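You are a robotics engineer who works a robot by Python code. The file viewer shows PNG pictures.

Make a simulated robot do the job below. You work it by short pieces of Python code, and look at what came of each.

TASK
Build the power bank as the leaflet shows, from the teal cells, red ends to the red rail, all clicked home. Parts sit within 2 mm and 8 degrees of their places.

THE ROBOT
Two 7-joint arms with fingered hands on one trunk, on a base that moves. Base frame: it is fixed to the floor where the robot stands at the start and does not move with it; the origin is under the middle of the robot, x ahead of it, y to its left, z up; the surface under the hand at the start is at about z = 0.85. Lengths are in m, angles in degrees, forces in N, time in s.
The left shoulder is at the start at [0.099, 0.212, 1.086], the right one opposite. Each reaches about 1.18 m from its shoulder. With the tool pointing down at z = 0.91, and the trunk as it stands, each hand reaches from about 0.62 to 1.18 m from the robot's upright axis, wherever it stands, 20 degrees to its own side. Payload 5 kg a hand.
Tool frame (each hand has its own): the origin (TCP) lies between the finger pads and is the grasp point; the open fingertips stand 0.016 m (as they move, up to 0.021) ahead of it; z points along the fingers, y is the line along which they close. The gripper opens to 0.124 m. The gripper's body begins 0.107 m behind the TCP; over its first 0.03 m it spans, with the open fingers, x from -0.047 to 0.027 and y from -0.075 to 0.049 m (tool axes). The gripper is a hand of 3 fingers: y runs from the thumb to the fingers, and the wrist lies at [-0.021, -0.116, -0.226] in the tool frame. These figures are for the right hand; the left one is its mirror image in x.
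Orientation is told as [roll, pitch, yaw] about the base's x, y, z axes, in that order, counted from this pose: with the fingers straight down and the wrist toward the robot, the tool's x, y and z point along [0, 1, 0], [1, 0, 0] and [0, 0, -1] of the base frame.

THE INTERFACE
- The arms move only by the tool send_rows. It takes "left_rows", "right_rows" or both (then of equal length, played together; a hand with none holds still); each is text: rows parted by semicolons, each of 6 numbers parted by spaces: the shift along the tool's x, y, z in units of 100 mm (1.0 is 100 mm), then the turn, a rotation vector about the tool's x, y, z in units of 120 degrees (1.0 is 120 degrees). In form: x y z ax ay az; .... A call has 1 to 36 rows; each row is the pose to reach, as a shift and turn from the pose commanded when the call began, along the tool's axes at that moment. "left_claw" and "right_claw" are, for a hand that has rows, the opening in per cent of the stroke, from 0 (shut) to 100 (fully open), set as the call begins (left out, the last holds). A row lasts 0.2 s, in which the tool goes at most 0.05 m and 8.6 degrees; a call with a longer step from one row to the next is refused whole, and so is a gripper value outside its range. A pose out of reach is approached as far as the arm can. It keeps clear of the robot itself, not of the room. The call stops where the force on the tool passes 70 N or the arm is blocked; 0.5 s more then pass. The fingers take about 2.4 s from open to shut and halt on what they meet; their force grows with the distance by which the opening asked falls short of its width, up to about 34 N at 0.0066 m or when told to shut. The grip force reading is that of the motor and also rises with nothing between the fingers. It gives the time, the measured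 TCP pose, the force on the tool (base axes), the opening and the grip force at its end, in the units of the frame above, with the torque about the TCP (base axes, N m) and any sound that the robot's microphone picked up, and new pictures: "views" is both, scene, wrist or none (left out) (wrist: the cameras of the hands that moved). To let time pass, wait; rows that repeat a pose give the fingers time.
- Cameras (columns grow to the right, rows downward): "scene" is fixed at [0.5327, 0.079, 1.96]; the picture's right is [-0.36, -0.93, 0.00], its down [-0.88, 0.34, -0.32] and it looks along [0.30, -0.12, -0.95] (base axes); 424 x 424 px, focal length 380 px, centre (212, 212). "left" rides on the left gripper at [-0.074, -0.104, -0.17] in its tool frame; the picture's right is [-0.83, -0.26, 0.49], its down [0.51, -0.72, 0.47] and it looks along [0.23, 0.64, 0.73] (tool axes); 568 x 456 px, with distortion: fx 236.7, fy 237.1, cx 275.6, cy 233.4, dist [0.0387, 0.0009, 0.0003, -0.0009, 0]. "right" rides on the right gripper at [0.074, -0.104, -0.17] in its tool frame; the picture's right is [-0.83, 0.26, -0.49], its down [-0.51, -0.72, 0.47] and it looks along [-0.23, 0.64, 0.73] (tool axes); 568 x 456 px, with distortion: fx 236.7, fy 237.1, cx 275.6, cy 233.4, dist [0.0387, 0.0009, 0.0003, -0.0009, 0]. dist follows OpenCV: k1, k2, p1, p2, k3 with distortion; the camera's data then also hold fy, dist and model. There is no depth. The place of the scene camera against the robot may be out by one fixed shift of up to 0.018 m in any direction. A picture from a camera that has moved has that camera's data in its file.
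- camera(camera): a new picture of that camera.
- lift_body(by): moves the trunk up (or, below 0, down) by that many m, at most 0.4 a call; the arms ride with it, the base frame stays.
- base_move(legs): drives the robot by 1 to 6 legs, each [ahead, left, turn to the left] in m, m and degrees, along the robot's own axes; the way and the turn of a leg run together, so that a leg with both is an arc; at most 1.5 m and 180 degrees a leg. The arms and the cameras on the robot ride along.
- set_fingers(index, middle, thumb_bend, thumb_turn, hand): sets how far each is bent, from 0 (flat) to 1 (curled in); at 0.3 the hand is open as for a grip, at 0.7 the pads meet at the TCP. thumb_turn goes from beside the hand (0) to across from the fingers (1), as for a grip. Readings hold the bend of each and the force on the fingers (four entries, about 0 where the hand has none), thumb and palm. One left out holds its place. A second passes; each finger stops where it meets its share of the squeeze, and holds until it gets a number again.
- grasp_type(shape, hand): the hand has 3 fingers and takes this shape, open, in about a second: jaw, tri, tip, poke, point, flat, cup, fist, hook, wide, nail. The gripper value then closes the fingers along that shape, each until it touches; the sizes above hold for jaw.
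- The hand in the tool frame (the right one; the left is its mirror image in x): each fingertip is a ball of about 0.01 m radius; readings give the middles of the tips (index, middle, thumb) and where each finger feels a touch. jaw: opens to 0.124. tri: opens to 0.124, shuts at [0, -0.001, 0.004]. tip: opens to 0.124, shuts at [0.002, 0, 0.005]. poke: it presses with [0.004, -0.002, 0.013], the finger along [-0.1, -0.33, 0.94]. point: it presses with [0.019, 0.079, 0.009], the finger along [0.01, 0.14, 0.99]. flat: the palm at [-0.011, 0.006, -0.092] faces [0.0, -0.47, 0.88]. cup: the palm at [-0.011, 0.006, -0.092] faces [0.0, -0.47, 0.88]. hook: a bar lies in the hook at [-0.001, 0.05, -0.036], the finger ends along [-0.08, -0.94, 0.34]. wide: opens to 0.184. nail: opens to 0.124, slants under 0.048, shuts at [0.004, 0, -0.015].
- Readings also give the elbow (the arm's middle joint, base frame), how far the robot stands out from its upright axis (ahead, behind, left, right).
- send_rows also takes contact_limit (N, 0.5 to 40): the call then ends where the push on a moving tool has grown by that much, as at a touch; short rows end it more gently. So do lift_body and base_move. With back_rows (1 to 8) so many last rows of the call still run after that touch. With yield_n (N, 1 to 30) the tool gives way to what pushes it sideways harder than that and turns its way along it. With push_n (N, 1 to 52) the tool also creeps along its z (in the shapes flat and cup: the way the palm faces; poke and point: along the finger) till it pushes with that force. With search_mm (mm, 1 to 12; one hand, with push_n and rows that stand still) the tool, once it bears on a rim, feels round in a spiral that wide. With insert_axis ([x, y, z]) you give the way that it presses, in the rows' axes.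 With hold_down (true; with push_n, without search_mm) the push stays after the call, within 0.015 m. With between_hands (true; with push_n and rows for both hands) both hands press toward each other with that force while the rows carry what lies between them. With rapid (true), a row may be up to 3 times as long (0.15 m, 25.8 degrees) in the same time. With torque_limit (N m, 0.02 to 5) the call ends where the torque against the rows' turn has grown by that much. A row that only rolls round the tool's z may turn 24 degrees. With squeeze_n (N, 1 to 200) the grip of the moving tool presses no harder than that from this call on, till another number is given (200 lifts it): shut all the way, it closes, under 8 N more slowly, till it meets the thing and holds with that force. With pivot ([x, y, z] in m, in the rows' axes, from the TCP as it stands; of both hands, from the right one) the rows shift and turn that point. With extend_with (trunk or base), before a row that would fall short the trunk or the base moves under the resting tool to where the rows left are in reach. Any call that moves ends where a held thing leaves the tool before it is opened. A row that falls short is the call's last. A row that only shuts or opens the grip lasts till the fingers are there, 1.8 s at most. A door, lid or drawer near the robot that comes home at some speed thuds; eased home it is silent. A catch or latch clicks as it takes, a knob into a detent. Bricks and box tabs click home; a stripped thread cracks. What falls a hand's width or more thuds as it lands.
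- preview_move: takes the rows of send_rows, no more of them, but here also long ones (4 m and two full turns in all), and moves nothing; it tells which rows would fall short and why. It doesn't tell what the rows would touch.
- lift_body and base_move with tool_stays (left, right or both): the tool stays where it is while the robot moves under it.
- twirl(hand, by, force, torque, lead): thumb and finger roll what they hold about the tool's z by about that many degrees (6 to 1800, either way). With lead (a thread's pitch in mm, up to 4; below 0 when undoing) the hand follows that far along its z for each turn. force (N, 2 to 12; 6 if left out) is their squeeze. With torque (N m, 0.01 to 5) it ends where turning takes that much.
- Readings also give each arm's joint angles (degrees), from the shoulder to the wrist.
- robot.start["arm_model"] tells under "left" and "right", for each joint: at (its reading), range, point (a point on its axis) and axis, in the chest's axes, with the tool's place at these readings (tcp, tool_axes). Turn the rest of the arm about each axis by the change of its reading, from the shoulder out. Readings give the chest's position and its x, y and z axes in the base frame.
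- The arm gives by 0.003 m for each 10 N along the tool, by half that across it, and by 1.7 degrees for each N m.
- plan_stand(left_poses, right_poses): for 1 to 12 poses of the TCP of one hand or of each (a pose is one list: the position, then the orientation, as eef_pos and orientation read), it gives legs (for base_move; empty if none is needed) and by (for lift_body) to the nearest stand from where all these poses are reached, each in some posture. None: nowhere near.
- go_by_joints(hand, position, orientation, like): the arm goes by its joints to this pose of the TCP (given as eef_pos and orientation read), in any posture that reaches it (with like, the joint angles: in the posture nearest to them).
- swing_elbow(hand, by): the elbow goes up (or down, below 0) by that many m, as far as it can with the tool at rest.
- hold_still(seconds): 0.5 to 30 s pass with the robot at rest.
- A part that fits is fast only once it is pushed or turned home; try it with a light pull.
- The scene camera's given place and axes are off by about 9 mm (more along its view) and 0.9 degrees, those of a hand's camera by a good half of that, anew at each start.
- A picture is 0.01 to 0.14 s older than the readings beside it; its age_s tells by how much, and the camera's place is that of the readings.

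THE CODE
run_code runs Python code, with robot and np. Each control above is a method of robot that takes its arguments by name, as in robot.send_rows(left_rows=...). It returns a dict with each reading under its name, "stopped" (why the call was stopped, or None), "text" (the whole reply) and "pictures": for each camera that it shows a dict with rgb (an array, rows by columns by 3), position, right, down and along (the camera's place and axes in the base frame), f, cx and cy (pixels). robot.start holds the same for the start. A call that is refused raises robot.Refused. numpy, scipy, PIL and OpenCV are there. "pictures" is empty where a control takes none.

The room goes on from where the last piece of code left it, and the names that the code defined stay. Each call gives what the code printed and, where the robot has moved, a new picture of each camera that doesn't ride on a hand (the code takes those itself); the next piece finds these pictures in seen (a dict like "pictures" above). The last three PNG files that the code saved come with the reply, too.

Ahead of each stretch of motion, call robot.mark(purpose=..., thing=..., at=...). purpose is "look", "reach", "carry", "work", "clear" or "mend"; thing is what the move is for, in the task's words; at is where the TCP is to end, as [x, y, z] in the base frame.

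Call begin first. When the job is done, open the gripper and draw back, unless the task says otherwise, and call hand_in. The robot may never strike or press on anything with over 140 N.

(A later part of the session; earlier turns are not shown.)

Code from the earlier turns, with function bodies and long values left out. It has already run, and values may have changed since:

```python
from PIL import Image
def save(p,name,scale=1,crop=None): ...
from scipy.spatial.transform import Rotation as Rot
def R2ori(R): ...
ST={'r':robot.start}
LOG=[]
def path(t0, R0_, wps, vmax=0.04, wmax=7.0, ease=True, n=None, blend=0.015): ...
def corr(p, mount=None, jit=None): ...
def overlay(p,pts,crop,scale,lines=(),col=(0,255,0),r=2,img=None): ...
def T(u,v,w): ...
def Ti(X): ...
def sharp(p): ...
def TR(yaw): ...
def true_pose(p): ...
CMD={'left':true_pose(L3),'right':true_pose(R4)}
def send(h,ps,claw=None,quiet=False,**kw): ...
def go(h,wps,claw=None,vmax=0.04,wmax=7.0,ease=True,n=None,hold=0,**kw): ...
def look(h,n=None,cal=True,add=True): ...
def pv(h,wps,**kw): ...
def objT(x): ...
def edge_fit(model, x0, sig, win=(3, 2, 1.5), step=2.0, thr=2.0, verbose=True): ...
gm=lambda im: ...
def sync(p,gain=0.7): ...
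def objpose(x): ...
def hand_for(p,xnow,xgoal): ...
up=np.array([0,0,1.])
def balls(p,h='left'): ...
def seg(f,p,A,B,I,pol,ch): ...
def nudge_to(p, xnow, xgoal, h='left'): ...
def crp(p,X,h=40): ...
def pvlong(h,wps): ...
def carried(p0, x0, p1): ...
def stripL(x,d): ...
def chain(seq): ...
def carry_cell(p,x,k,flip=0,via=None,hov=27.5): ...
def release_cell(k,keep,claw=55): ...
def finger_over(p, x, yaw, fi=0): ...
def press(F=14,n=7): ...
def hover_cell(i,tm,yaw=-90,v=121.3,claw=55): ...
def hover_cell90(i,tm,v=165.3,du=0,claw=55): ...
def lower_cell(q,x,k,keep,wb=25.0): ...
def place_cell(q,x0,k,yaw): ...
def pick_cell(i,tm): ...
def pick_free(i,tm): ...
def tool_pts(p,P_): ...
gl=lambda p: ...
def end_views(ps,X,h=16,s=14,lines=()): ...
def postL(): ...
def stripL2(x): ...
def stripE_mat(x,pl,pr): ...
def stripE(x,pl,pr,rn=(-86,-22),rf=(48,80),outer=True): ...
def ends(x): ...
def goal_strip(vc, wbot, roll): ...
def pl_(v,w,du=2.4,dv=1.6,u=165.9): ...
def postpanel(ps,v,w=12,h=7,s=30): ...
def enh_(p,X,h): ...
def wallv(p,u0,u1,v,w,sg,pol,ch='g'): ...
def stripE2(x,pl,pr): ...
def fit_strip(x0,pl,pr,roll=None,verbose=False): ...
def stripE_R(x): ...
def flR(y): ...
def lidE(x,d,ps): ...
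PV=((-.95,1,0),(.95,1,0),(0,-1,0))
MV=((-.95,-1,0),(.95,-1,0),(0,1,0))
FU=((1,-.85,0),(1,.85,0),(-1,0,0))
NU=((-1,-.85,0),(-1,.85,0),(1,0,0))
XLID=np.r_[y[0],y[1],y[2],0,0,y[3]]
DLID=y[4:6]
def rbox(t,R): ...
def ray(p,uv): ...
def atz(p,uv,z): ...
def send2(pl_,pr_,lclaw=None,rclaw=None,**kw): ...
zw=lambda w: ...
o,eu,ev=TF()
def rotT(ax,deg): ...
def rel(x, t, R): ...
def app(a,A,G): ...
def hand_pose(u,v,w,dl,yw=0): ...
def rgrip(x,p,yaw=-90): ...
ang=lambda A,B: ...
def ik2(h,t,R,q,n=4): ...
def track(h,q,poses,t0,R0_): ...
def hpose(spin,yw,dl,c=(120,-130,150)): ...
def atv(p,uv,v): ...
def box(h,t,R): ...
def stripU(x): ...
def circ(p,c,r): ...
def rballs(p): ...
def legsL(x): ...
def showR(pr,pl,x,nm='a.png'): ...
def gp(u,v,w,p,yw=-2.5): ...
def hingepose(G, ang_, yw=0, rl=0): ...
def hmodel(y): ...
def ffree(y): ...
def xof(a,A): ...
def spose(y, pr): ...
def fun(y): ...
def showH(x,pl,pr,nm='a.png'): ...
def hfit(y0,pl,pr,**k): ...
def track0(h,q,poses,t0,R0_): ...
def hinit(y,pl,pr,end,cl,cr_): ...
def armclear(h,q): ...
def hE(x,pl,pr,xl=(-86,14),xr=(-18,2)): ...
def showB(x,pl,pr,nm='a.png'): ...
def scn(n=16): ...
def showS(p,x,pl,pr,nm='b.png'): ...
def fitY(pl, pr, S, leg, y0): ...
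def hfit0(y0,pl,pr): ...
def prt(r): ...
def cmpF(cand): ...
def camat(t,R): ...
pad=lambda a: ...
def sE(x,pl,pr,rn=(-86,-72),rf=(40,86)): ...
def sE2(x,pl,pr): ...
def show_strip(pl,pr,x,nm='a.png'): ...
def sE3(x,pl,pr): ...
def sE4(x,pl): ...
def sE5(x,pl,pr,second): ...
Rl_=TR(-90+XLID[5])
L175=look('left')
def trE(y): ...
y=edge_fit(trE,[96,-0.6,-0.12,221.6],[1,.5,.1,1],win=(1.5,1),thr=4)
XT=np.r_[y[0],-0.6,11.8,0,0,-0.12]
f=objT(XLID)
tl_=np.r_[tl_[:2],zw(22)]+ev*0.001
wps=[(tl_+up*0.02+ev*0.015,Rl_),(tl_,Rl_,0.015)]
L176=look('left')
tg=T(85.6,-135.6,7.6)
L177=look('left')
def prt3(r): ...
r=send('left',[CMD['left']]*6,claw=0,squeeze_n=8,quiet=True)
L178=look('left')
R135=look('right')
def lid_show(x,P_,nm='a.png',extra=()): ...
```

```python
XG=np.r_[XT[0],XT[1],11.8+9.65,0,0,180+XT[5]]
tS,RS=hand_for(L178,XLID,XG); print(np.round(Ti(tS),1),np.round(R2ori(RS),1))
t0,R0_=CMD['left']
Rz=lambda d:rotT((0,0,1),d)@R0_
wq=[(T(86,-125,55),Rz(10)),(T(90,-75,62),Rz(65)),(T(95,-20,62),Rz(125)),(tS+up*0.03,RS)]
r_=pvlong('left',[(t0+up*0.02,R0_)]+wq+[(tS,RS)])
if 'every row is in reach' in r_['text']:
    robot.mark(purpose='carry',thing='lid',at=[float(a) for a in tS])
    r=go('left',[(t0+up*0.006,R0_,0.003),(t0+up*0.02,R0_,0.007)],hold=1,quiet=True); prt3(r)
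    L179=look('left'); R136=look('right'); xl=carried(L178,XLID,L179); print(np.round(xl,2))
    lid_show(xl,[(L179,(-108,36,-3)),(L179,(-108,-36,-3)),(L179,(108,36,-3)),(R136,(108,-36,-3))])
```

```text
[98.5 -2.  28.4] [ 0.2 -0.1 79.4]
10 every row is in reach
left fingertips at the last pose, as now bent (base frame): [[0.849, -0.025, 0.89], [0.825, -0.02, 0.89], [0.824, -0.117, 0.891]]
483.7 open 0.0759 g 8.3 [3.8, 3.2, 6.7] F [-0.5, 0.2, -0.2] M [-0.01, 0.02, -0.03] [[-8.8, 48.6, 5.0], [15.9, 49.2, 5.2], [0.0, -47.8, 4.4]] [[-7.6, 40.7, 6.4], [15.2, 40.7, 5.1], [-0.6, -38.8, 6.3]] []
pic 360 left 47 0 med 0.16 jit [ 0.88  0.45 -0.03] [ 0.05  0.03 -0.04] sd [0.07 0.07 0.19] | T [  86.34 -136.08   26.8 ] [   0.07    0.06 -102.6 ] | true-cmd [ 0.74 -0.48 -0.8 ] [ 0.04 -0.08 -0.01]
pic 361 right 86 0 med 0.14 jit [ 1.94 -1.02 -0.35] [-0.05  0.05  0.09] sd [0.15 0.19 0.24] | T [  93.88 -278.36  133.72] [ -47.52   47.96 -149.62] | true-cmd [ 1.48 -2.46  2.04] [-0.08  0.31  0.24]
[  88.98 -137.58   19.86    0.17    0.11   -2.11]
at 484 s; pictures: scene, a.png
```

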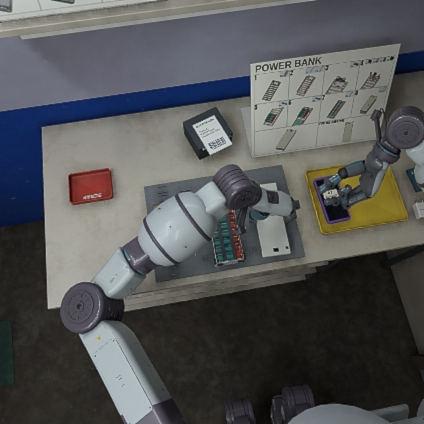

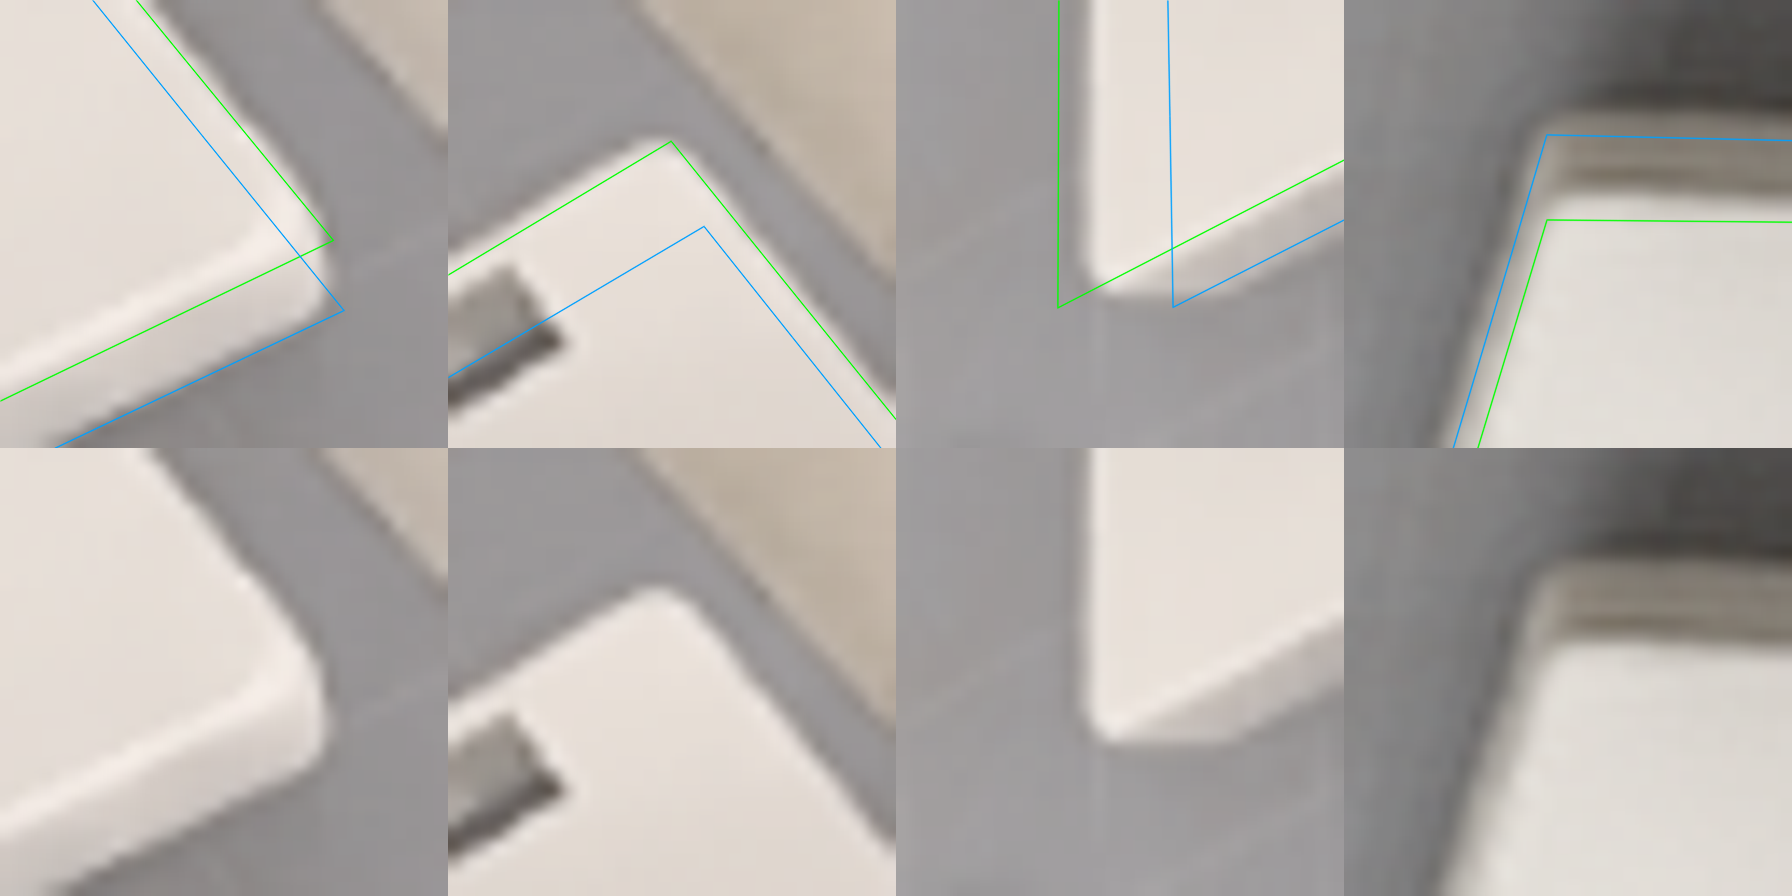

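```python
print(xl,XLID,DLID)
print(PV,MV,FU,NU)
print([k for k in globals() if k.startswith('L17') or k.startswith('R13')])
for p in (L179,):
    im=overlay(corr(p),[],(0,0,568,456),2,stripL(xl,DLID),img=gm(sharp(p)))
    Image.fromarray(im).save('a.png')
p=R136
im=overlay(corr(p),[],(0,0,568,456),2,stripL(xl,DLID),img=gm(sharp(p)))
Image.fromarray(im).save('b.png')
```

```text
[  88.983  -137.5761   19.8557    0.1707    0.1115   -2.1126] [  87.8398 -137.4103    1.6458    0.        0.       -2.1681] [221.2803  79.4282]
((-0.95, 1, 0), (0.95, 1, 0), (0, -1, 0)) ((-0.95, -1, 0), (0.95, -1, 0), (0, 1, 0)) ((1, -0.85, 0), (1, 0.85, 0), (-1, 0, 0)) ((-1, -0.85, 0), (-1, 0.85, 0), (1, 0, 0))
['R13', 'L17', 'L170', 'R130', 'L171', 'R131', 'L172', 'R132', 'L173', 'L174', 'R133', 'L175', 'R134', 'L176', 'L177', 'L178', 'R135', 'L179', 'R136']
at 484 s; pictures: a.png, b.png
```

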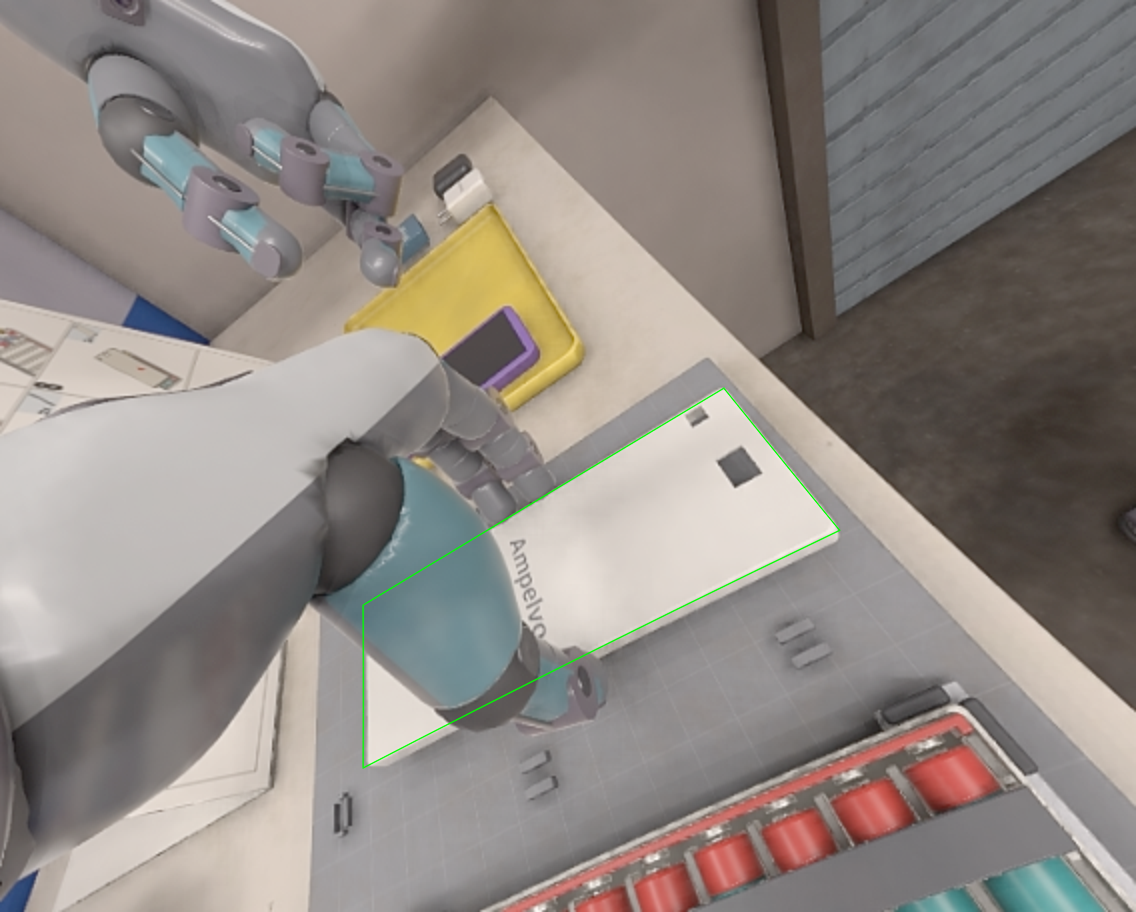

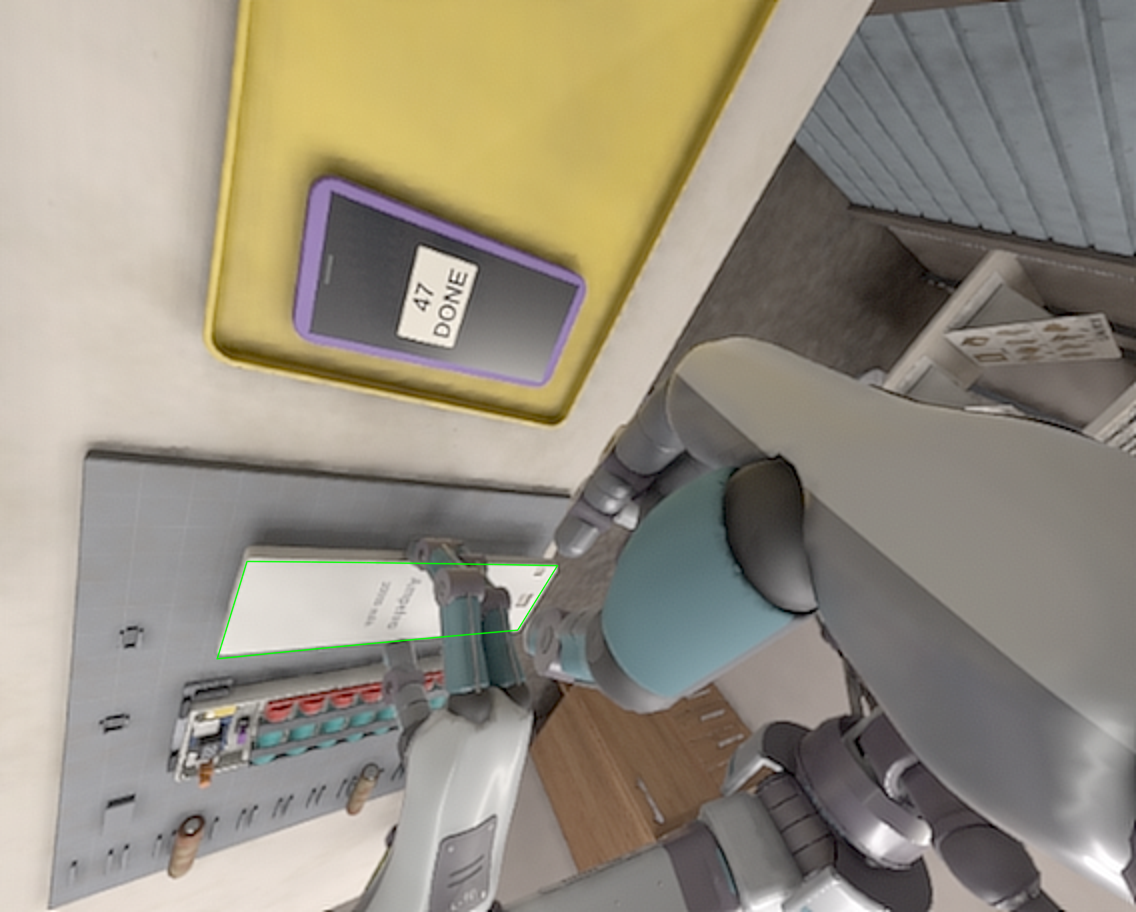

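```python
HL=9.65
def lidS(x,items):
    f=objT(x); a,b=DLID[0]/2,DLID[1]/2; E=[]
    for p,side,z,s0,s1,pol in items:
        zz=-HL*z
        if side=='PV': A,B,I=(s0*a,b,zz),(s1*a,b,zz),(0,-1,0)
        if side=='MV': A,B,I=(s0*a,-b,zz),(s1*a,-b,zz),(0,1,0)
        if side=='FU': A,B,I=(a,s0*b,zz),(a,s1*b,zz),(-1,0,0)
        if side=='NU': A,B,I=(-a,s0*b,zz),(-a,s1*b,zz),(1,0,0)
        E.append(seg(f,p,A,B,I,pol,'g'))
    return E
def items(pl,pr):
    return [(pl,'MV',0,-0.95,-0.25,1),(pl,'NU',0,-0.85,0.85,1),(pl,'FU',0,-0.1,0.85,1),(pl,'PV',1,-0.95,-0.15,1),(pl,'PV',1,0.72,0.95,1),
            (pr,'PV',0,0.15,0.95,1),(pr,'NU',0,-0.8,0.8,1),(pr,'MV',1,0.3,0.95,1),(pr,'MV',1,-0.95,-0.5,1),(pr,'FU',1,-0.8,0.8,1)]
x0=edge_fit(lambda x:lidS(x,items(L178,R135)),XLID,[3,3,3,3,3,3])
x1=edge_fit(lambda x:lidS(x,items(L179,R136)),xl,[3,3,3,3,3,3])
print(np.round(x0-XLID,2),np.round(x1-xl,2))
a,b=DLID[0]/2,DLID[1]/2
lid_show(x1,[(L179,(-a,-b,0)),(L179,(-a,b,0)),(L179,(a,b,0))],'a.png')
lid_show(x1,[(R136,(-a,-b,0)),(R136,(a,-b,0)),(R136,(a,b,0))],'b.png')
```

```text
x [  86.88 -137.57    1.35   -1.03   -0.82   -1.96] 
sd [0.08 0.06 0.09 0.18 0.08 0.04]
358:41/0.17 358:39/0.69 358:21/0.18 358:58/0.11 358:12/0.09 359:35/-0.07 359:15/-0.13 359:8/0.92 - 359:19/0.19
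x [  88.79 -137.6    19.31    0.29    1.11   -2.13] 
sd [0.07 0.05 0.08 0.14 0.07 0.04]
360:42/-0.10 360:39/0.11 360:21/0.02 360:59/-0.11 360:12/-0.04 361:37/-0.03 361:15/-0.18 361:32/-0.12 361:4/-0.32 361:20/0.78
[-0.96 -0.16 -0.3  -1.03 -0.82  0.21] [-0.19 -0.03 -0.55  0.12  1.   -0.02]
at 484 s; pictures: a.png, b.png
```

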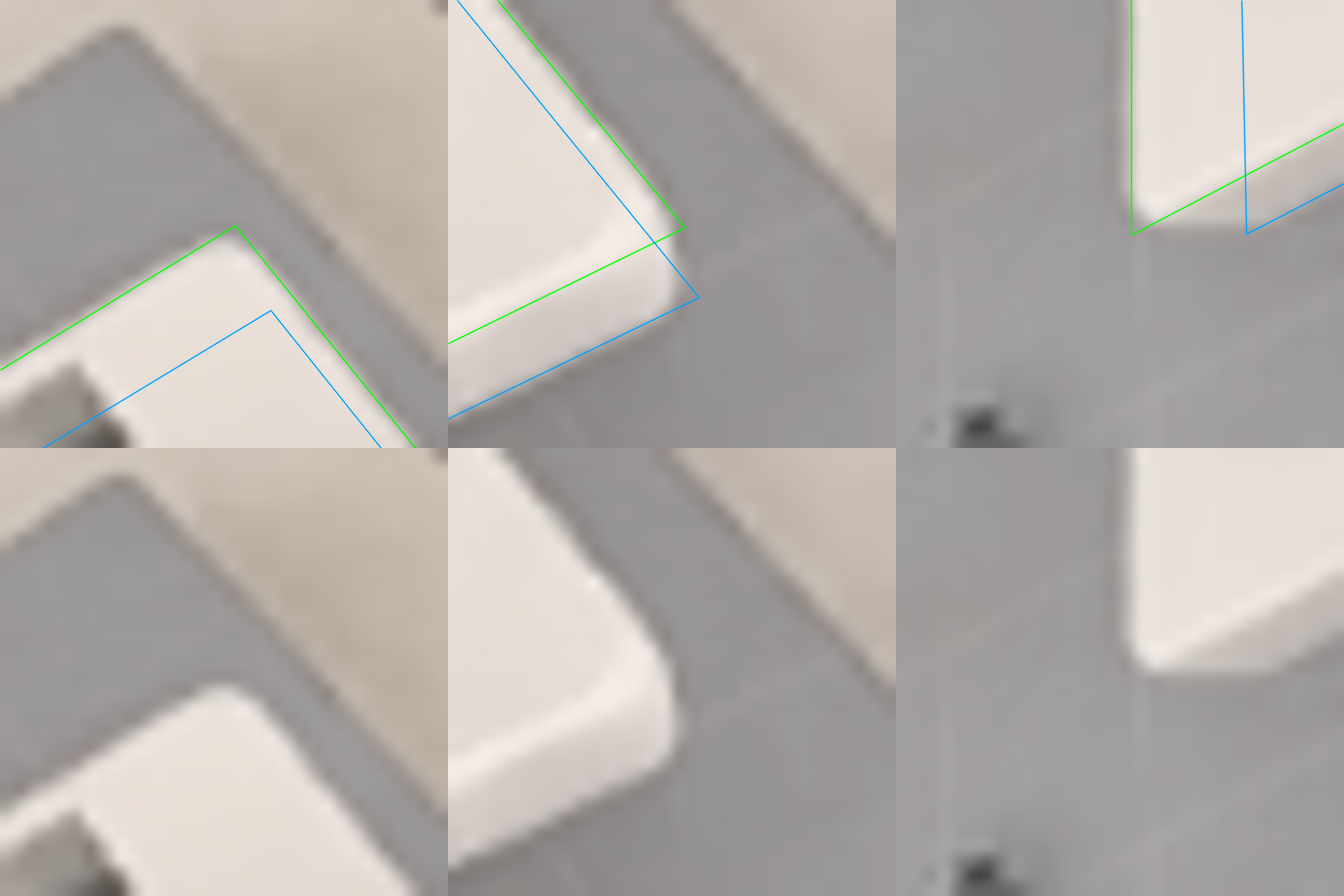

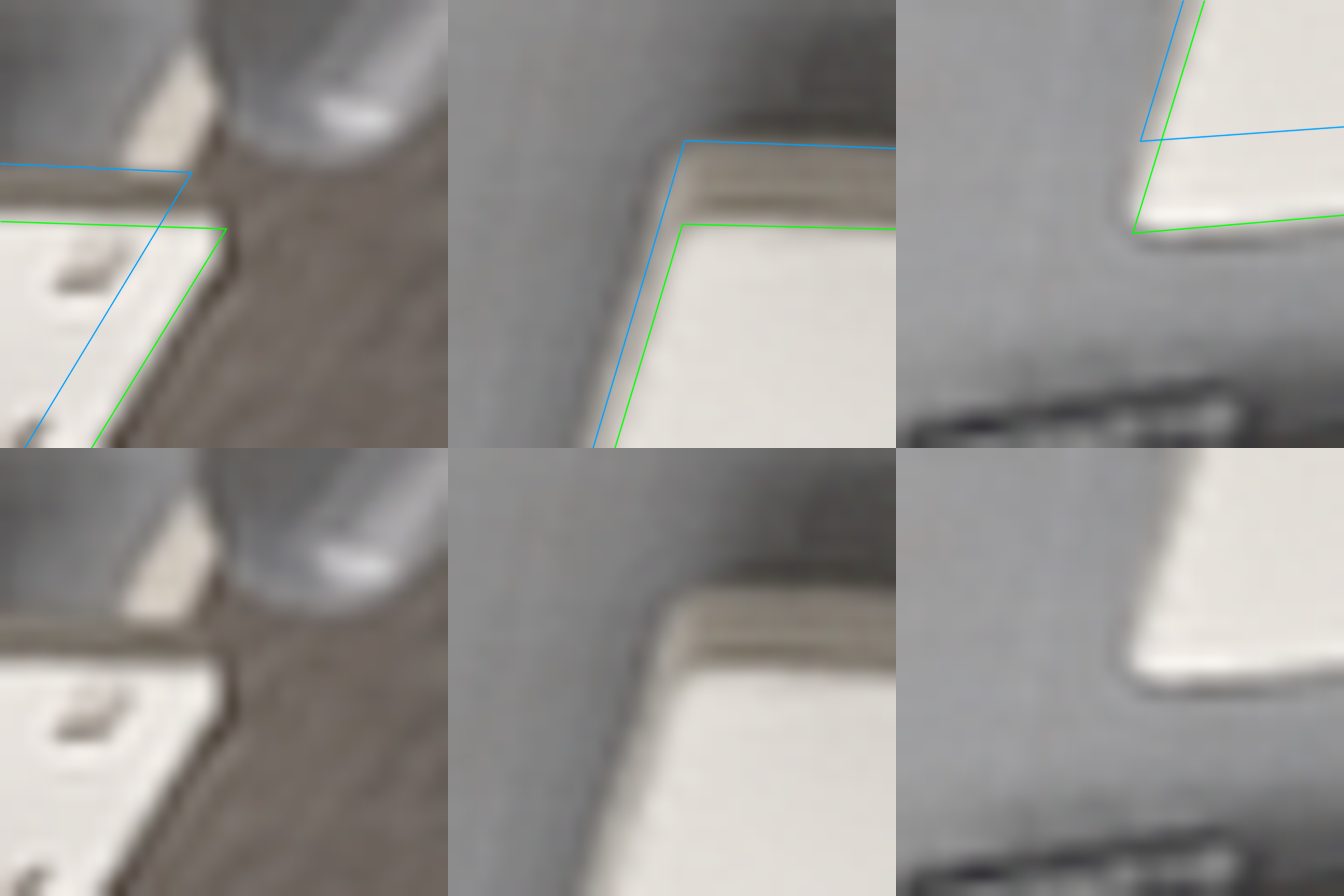

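```python
L180=look('left')
def items2(pl,pr): return [i for i in items(pl,pr) if not (i[0] is pr and i[1]=='FU')]
x1=edge_fit(lambda x:lidS(x,items2(L179,R136)),x1,[3,3,3,3,3,3])
x2=edge_fit(lambda x:lidS(x,items2(L180,R136)),x1,[3,3,3,3,3,3])
prt3(ST['r'])
xl=x2
tS,RS=hand_for(L180,xl,XG)
print(np.round(Ti(tS),1), np.round(Rot.from_matrix(RS@TR(90).T).as_rotvec(degrees=True),2))
R0_=CMD['left'][1]; Rz=lambda d:rotT((0,0,1),d)@R0_
wq=[(T(86,-125,55),Rz(10)),(T(90,-75,62),Rz(65)),(T(95,-20,62),Rz(125)),(tS+up*0.03,RS)]
pv('left',wq,wmax=7.0)
ps=path(*CMD['left'],wq,0.04,7.0,True,None)
# lid corners along the way
t0,Rt=true_pose(L180); a_,A_=objpose(xl)
C=np.array([[sx*DLID[0]/2,sy*DLID[1]/2,-HL] for sx in(-1,1) for sy in(-1,1)])/1000
Cw=a_+C@A_.T; Ch=(Cw-t0)@Rt
for t,R in ps[::2]:
    print(np.round(Ti(t),0), np.round([Ti(t+R@c) for c in Ch],0).tolist())
```

```text
pic 362 left 46 0 med 0.18 jit [ 0.89  0.45 -0.03] [ 0.05  0.03 -0.04] sd [0.07 0.07 0.19] | T [  86.35 -136.07   26.8 ] [   0.07    0.06 -102.6 ] | true-cmd [ 0.75 -0.47 -0.8 ] [ 0.04 -0.08 -0.01]
x [  88.93 -137.54   19.42    0.3     1.24   -2.18] 
sd [0.08 0.05 0.08 0.14 0.07 0.04]
360:42/-0.04 360:39/0.00 360:21/0.05 360:59/-0.05 360:12/-0.02 361:37/-0.04 361:15/-0.07 361:32/-0.10 361:1/-0.53
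x [  88.94 -137.53   19.42    0.31    1.24   -2.18] 
sd [0.08 0.05 0.08 0.14 0.07 0.04]
362:42/-0.04 362:39/0.00 362:21/0.05 362:59/-0.05 362:12/-0.03 361:37/-0.04 361:15/-0.07 361:32/-0.10 361:1/-0.53
483.7 open 0.0759 g 8.3 [3.8, 3.2, 6.7] F [-0.5, 0.2, -0.2] M [-0.01, 0.02, -0.03] [[-8.8, 48.6, 5.0], [15.9, 49.2, 5.2], [0.0, -47.8, 4.4]] [[-7.6, 40.7, 6.4], [15.2, 40.7, 5.1], [-0.6, -38.8, 6.3]] []
[98.6 -2.  28.8] [ 0.48  1.25 -0.11]
28 every row is in reach
[  86. -132.   37.] [[-22.0, -175.0, 22.0], [-23.0, -96.0, 23.0], [200.0, -171.0, 17.0], [198.0, -91.0, 17.0]]
[  86. -119.   56.] [[-8.0, -186.0, 41.0], [-28.0, -109.0, 42.0], [206.0, -130.0, 36.0], [186.0, -53.0, 36.0]]
[  87. -107.   58.] [[11.0, -194.0, 43.0], [-26.0, -124.0, 43.0], [206.0, -89.0, 38.0], [169.0, -19.0, 38.0]]
[ 88. -94.  59.] [[35.0, -197.0, 45.0], [-18.0, -137.0, 45.0], [200.0, -50.0, 40.0], [147.0, 10.0, 40.0]]
[ 89. -82.  61.] [[61.0, -194.0, 46.0], [-4.0, -149.0, 47.0], [188.0, -13.0, 41.0], [123.0, 33.0, 42.0]]
[ 90. -70.  62.] [[89.0, -185.0, 47.0], [15.0, -156.0, 48.0], [170.0, 21.0, 42.0], [96.0, 50.0, 43.0]]
[ 92. -57.  62.] [[117.0, -170.0, 47.0], [39.0, -159.0, 48.0], [148.0, 49.0, 42.0], [69.0, 60.0, 43.0]]
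[ 93. -45.  62.] [[144.0, -149.0, 47.0], [65.0, -156.0, 48.0], [123.0, 72.0, 42.0], [43.0, 64.0, 43.0]]
[ 94. -33.  62.] [[168.0, -121.0, 47.0], [93.0, -147.0, 48.0], [96.0, 88.0, 42.0], [21.0, 62.0, 43.0]]
[ 95. -20.  62.] [[188.0, -89.0, 47.0], [121.0, -132.0, 48.0], [69.0, 97.0, 42.0], [2.0, 54.0, 43.0]]
[ 96. -16.  61.] [[202.0, -61.0, 46.0], [147.0, -118.0, 46.0], [43.0, 92.0, 42.0], [-12.0, 35.0, 43.0]]
[ 97. -12.  60.] [[211.0, -31.0, 45.0], [170.0, -99.0, 45.0], [20.0, 81.0, 42.0], [-20.0, 13.0, 42.0]]
[98. -7. 60.] [[213.0, 0.0, 43.0], [190.0, -76.0, 44.0], [1.0, 65.0, 42.0], [-22.0, -11.0, 42.0]]
[98. -3. 59.] [[209.0, 31.0, 42.0], [204.0, -48.0, 42.0], [-12.0, 45.0, 42.0], [-17.0, -34.0, 42.0]]
at 484 s; pictures: scene
```

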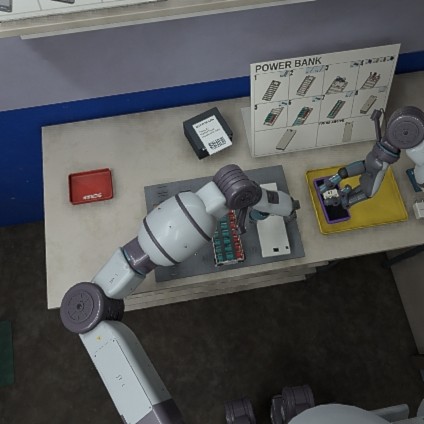

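```python
robot.mark(purpose='carry',thing='lid',at=[float(v) for v in tS])
wq=[(T(86,-125,55),Rz(10)),(T(90,-75,62),Rz(65)),(T(95,-20,62),Rz(125)),(tS+up*0.028,RS),(tS+up*0.017,RS,0.01)]
r=go('left',wq,wmax=7.0)
prt3(r)
L181=look('left'); R137=look('right')
xc=carried(L180,xl,L181); print(np.round(xc,2))
Image.fromarray(overlay(corr(L181),[],(0,0,568,456),2,stripL(xc,DLID),img=gm(sharp(L181)))).save('a.png')
Image.fromarray(overlay(corr(R137),[],(60,240,340,456),4,stripL(xc,DLID),img=gm(sharp(R137)))).save('b.png')
```

```text
t 490.1 stop: None | left T [97.6 -2.2 44.9] z 0.9125 [1.5, 0.0, 79.5] F [-0.2, 0.2, -0.9] open 0.076 g 8.2 [3.6, 2.9, 0.0, 0.0, 6.1, 0.0]
   > left_touch: [[-0.0076, 0.0413, 0.006], [0.0159, 0.0409, 0.0066], [-0.0007, -0.0389, 0.0075]]
490.1 open 0.076 g 8.2 [3.6, 2.9, 6.1] F [-0.2, 0.2, -0.9] M [0.01, -0.03, 0.01] [[-8.0, 48.4, 5.3], [15.9, 49.2, 5.2], [-0.6, -46.7, 3.6]] [[-7.6, 41.3, 6.0], [15.9, 40.9, 6.6], [-0.7, -38.9, 7.5]] []
pic 363 left 131 0 med 0.07 jit [ 1.18 -0.42  0.8 ] [-0.   -0.03 -0.04] sd [0.05 0.04 0.08] | T [99.14 -2.62 45.2 ] [ 1.5  -0.02 79.45] | true-cmd [ 0.53 -0.61 -0.56] [-0.19  0.22 -0.01]
pic 364 right 134 0 med 0.10 jit [ 2.19 -0.53 -0.44] [0.   0.15 0.05] sd [0.12 0.14 0.16] | T [  94.18 -277.81  133.57] [ -47.66   47.9  -149.76] | true-cmd [ 1.79 -1.91  1.89] [-0.02  0.41  0.21]
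[ 96.32  -1.24  37.89   0.23  -0.18 179.87]
at 490 s; pictures: scene, a.png, b.png
```

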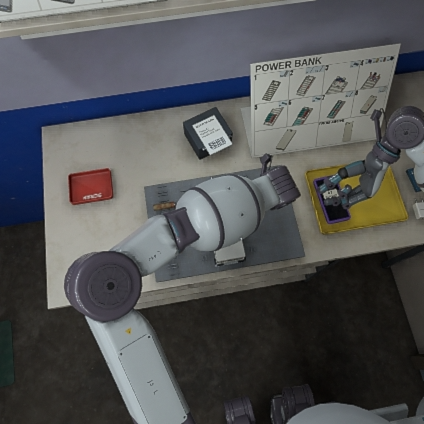

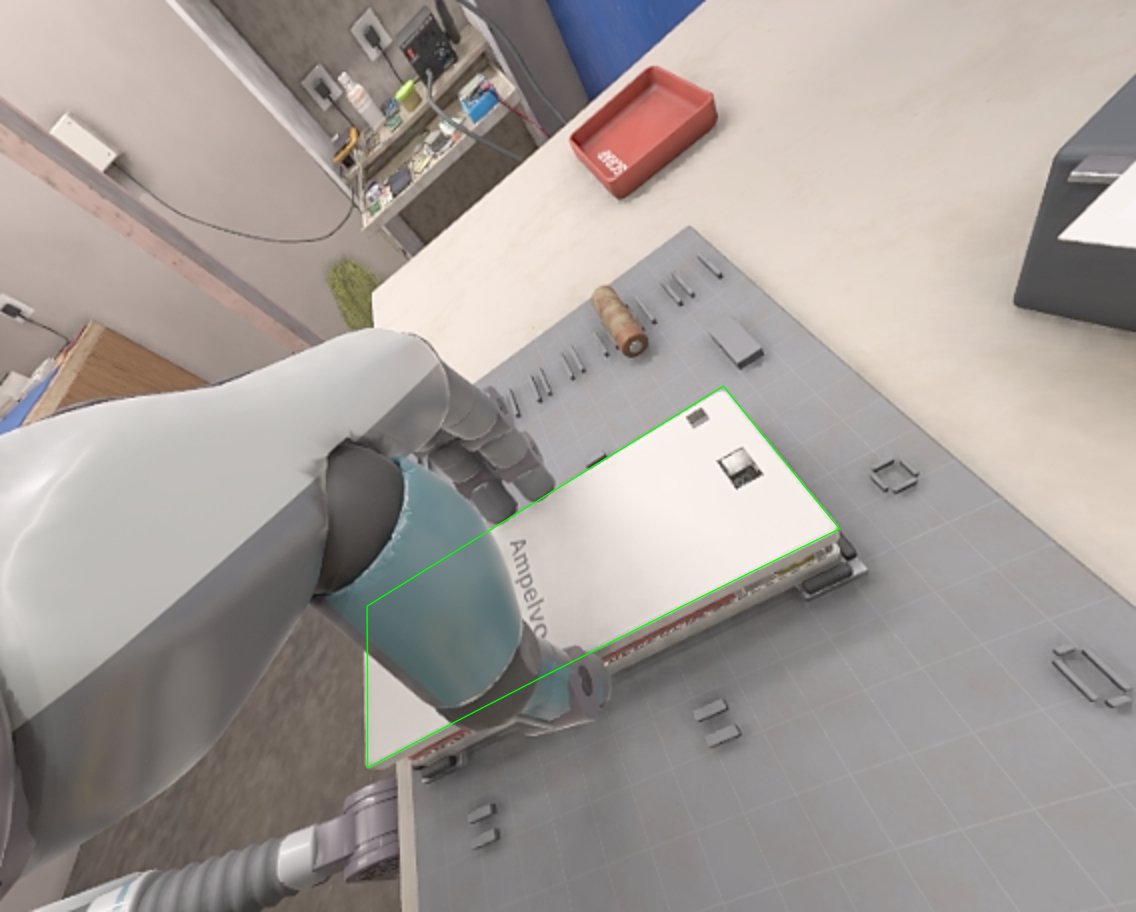

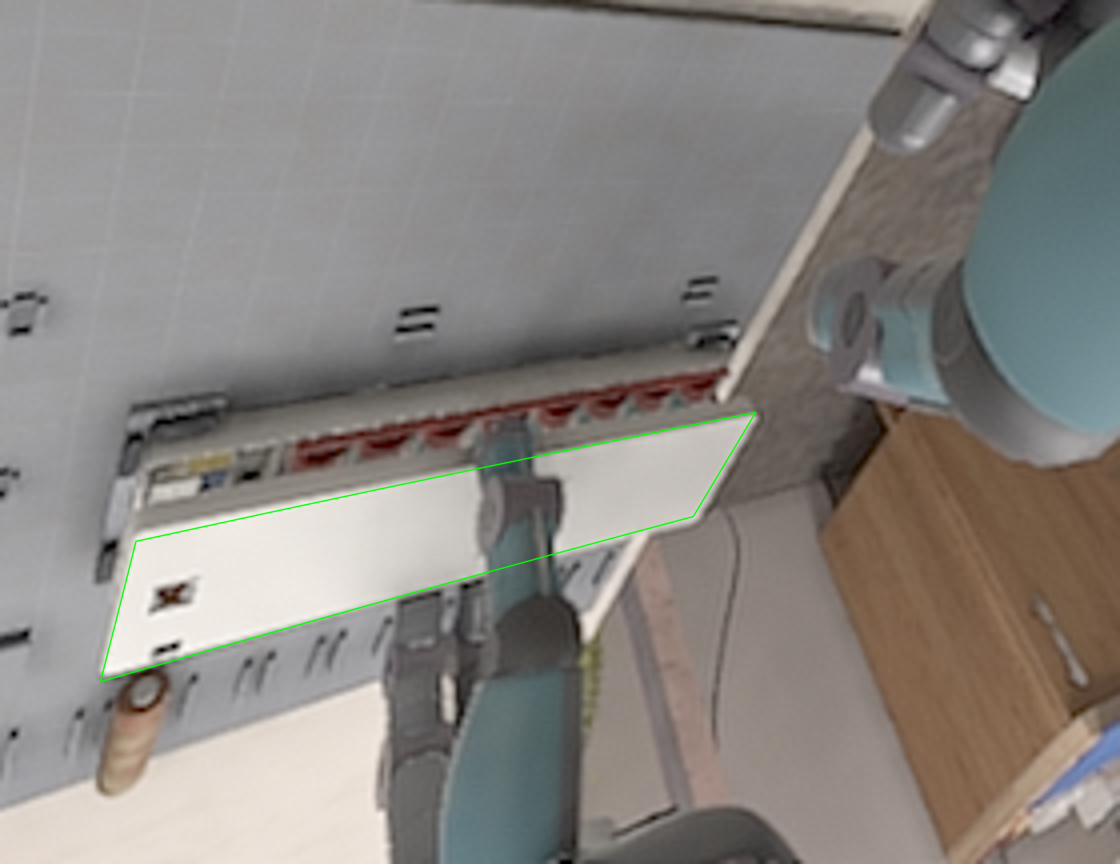

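```python
def items3(pl,pr):
    return [(pl,'MV',0,-0.95,-0.25,1),(pl,'NU',0,-0.85,0.85,1),(pl,'FU',0,-0.1,0.85,1),(pl,'PV',0,-0.95,-0.15,1),(pl,'PV',0,0.72,0.95,1),
            (pr,'MV',0,-0.95,-0.3,1),(pr,'FU',0,-0.8,0.8,1),(pr,'PV',0,-0.95,-0.05,1),(pr,'PV',0,0.3,0.95,1)]
x3=edge_fit(lambda x:lidS(x,items3(L181,R137)),xc,[3,3,3,3,3,3])
print(np.round(x3-xc,2))
def trayL(xt=XT,d=(222,80),H=13.8):
    f=objT(xt); a,b=d[0]/2,d[1]/2
    return [(f(np.array([[-a,-b,z],[a,-b,z],[a,b,z],[-a,b,z],[-a,-b,z]])),c) for z,c in ((0,(255,0,255)),(-H,(255,255,0)))]
lid_show(x3,[(L181,(-a,-b,0)),(L181,(-a,b,-12)),(L181,(a,b,-10))],'a.png',trayL())
lid_show(x3,[(R137,(-a,-b,-5)),(R137,(-a,b,-15)),(R137,(a,b,-15))],'b.png',trayL())
```

```text
x [ 96.55  -1.43  37.83  -0.67  -1.48 180.34] 
sd [0.08 0.07 0.08 0.11 0.07 0.05]
363:41/0.22 363:39/0.00 363:21/0.10 363:61/0.09 363:13/0.01 364:31/-0.10 364:12/-0.37 364:41/-0.01 364:20/-0.04
[ 0.23 -0.19 -0.07 -0.9  -1.3   0.48]
at 490 s; pictures: a.png, b.png
```

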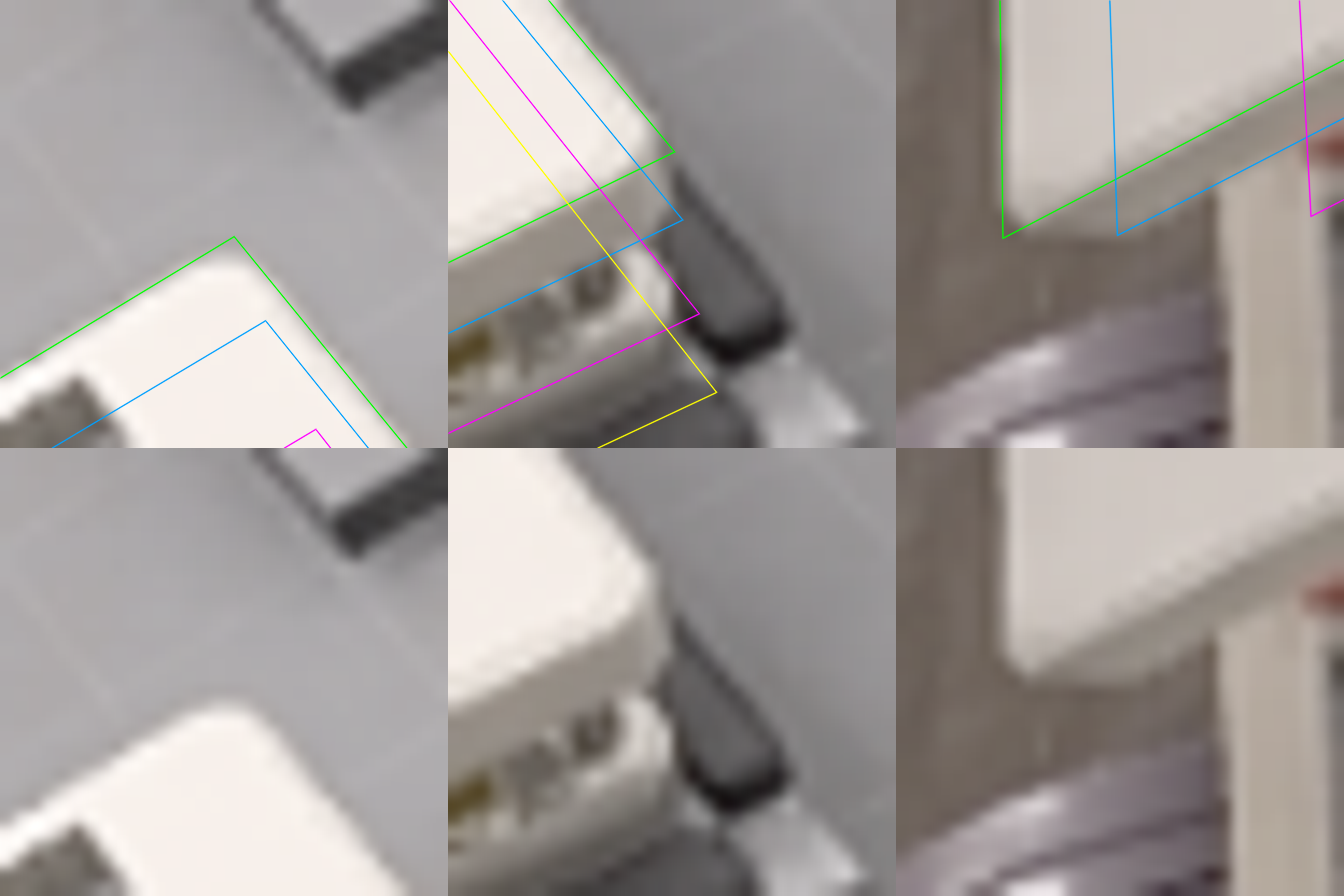

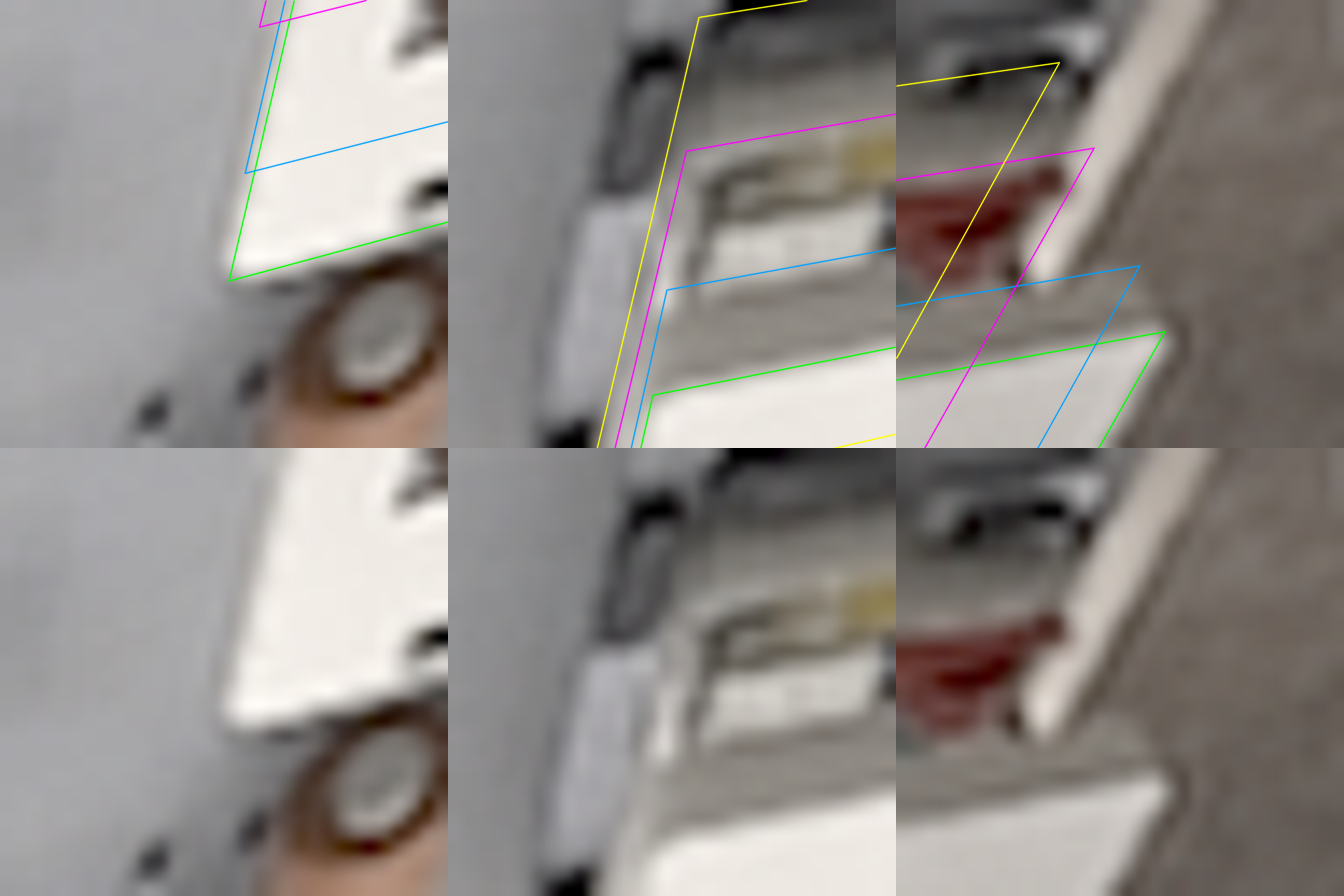

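```python
boxes=[(340,185,372,217),(354,218,386,250),(398,248,430,280),(172,364,204,396)]
rows=[]
for p in (L178,L180,L181):
    row=[]
    for bx in boxes:
        im=Image.fromarray(gm(p['rgb'])).crop(bx).resize((320,320),Image.BICUBIC); from PIL import ImageDraw
        d=ImageDraw.Draw(im)
        for k in range(0,320,80): d.line([(k,0),(k,320)],fill=(0,255,0)); d.line([(0,k),(320,k)],fill=(0,255,0))
        row.append(np.array(im))
    rows.append(np.hstack(row))
Image.fromarray(np.vstack(rows)).save('a.png')
```

```text
at 490 s; pictures: a.png
```

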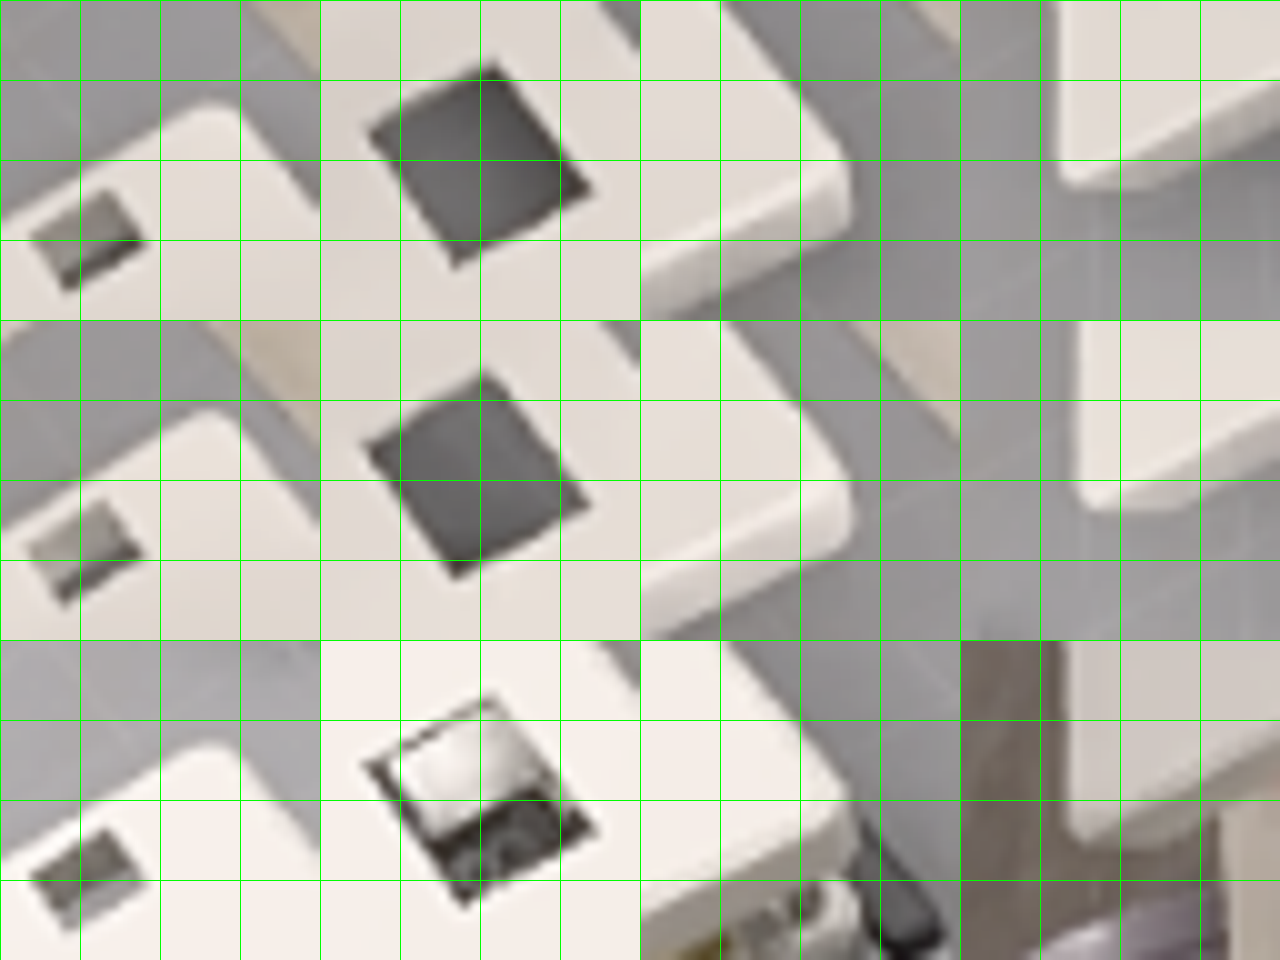

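```python
xl=x3
xg=np.array(XG,float).copy(); xg[2]+=7.0
t1,R1=nudge_to(L181,xl,xg)
print(np.round(Ti(t1),1),np.round(Ti(CMD['left'][0]),1))
r=go('left',[(t1,R1,0.004)],wmax=1.0,contact_limit=5)
prt3(r)
L182=look('left'); R138=look('right')
xc=carried(L181,xl,L182); print(np.round(xc,2))
x4=edge_fit(lambda x:lidS(x,items3(L182,R138)),xc,[3,3,3,3,3,3])
print(np.round(x4-xc,2), np.round(x4-np.array(XG),2))
lid_show(x4,[(L182,(-a,-b,0)),(L182,(-a,b,-10)),(L182,(a,b,-10))],'a.png',trayL())
lid_show(x4,[(R138,(-a,-b,-5)),(R138,(-a,b,-12)),(R138,(a,b,-12))],'b.png',trayL())
```

```text
[97.7 -1.1 36.5] [98.6 -2.  45.8]
t 491.2 stop: None | left T [96.6 -1.3 36.1] z 0.9037 [0.0, 0.2, 78.9] F [0.9, 0.3, 0.2] open 0.0749 g 8.0 [3.8, 3.1, 0.0, 0.0, 6.6, 0.1]
   > left_touch: [[-0.0079, 0.0407, 0.0067], [0.0152, 0.0412, 0.005], [0.0004, -0.0398, 0.0055]]
491.2 open 0.0749 g 8.0 [3.8, 3.1, 6.6] F [0.9, 0.3, 0.2] M [0.0, -0.05, -0.02] [[-8.0, 48.4, 5.3], [15.9, 49.2, 5.2], [-0.3, -46.7, 2.9]] [[-7.9, 40.7, 6.7], [15.2, 41.2, 5.0], [0.4, -39.8, 5.5]] []
pic 365 left 134 0 med 0.07 jit [ 1.77 -0.39  0.63] [-0.08 -0.04 -0.02] sd [0.04 0.04 0.07] | T [97.64 -1.59 36.09] [-0.01  0.25 78.87] | true-cmd [-0.02 -0.48 -0.38] [ 0.19  0.13 -0.13]
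pic 366 right 133 0 med 0.09 jit [ 2.28 -0.28 -0.42] [-0.03  0.16  0.06] sd [0.13 0.14 0.16] | T [  93.97 -277.54  133.64] [ -47.62   47.87 -149.72] | true-cmd [ 1.58 -1.64  1.96] [-0.06  0.42  0.22]
[ 95.26  -0.41  28.64  -0.39   0.02 179.77]
x [ 94.94  -0.12  28.8    0.08  -0.05 179.17] 
sd [0.08 0.07 0.08 0.11 0.07 0.05]
365:41/0.17 365:39/-0.01 365:21/0.08 365:61/0.06 365:12/0.06 366:30/-0.10 366:12/-0.28 366:40/-0.01 366:19/-0.19
[-0.32  0.3   0.16  0.47 -0.08 -0.59] [-0.87  0.48  7.35  0.08 -0.05 -0.71]
at 491 s; pictures: scene, a.png, b.png
```

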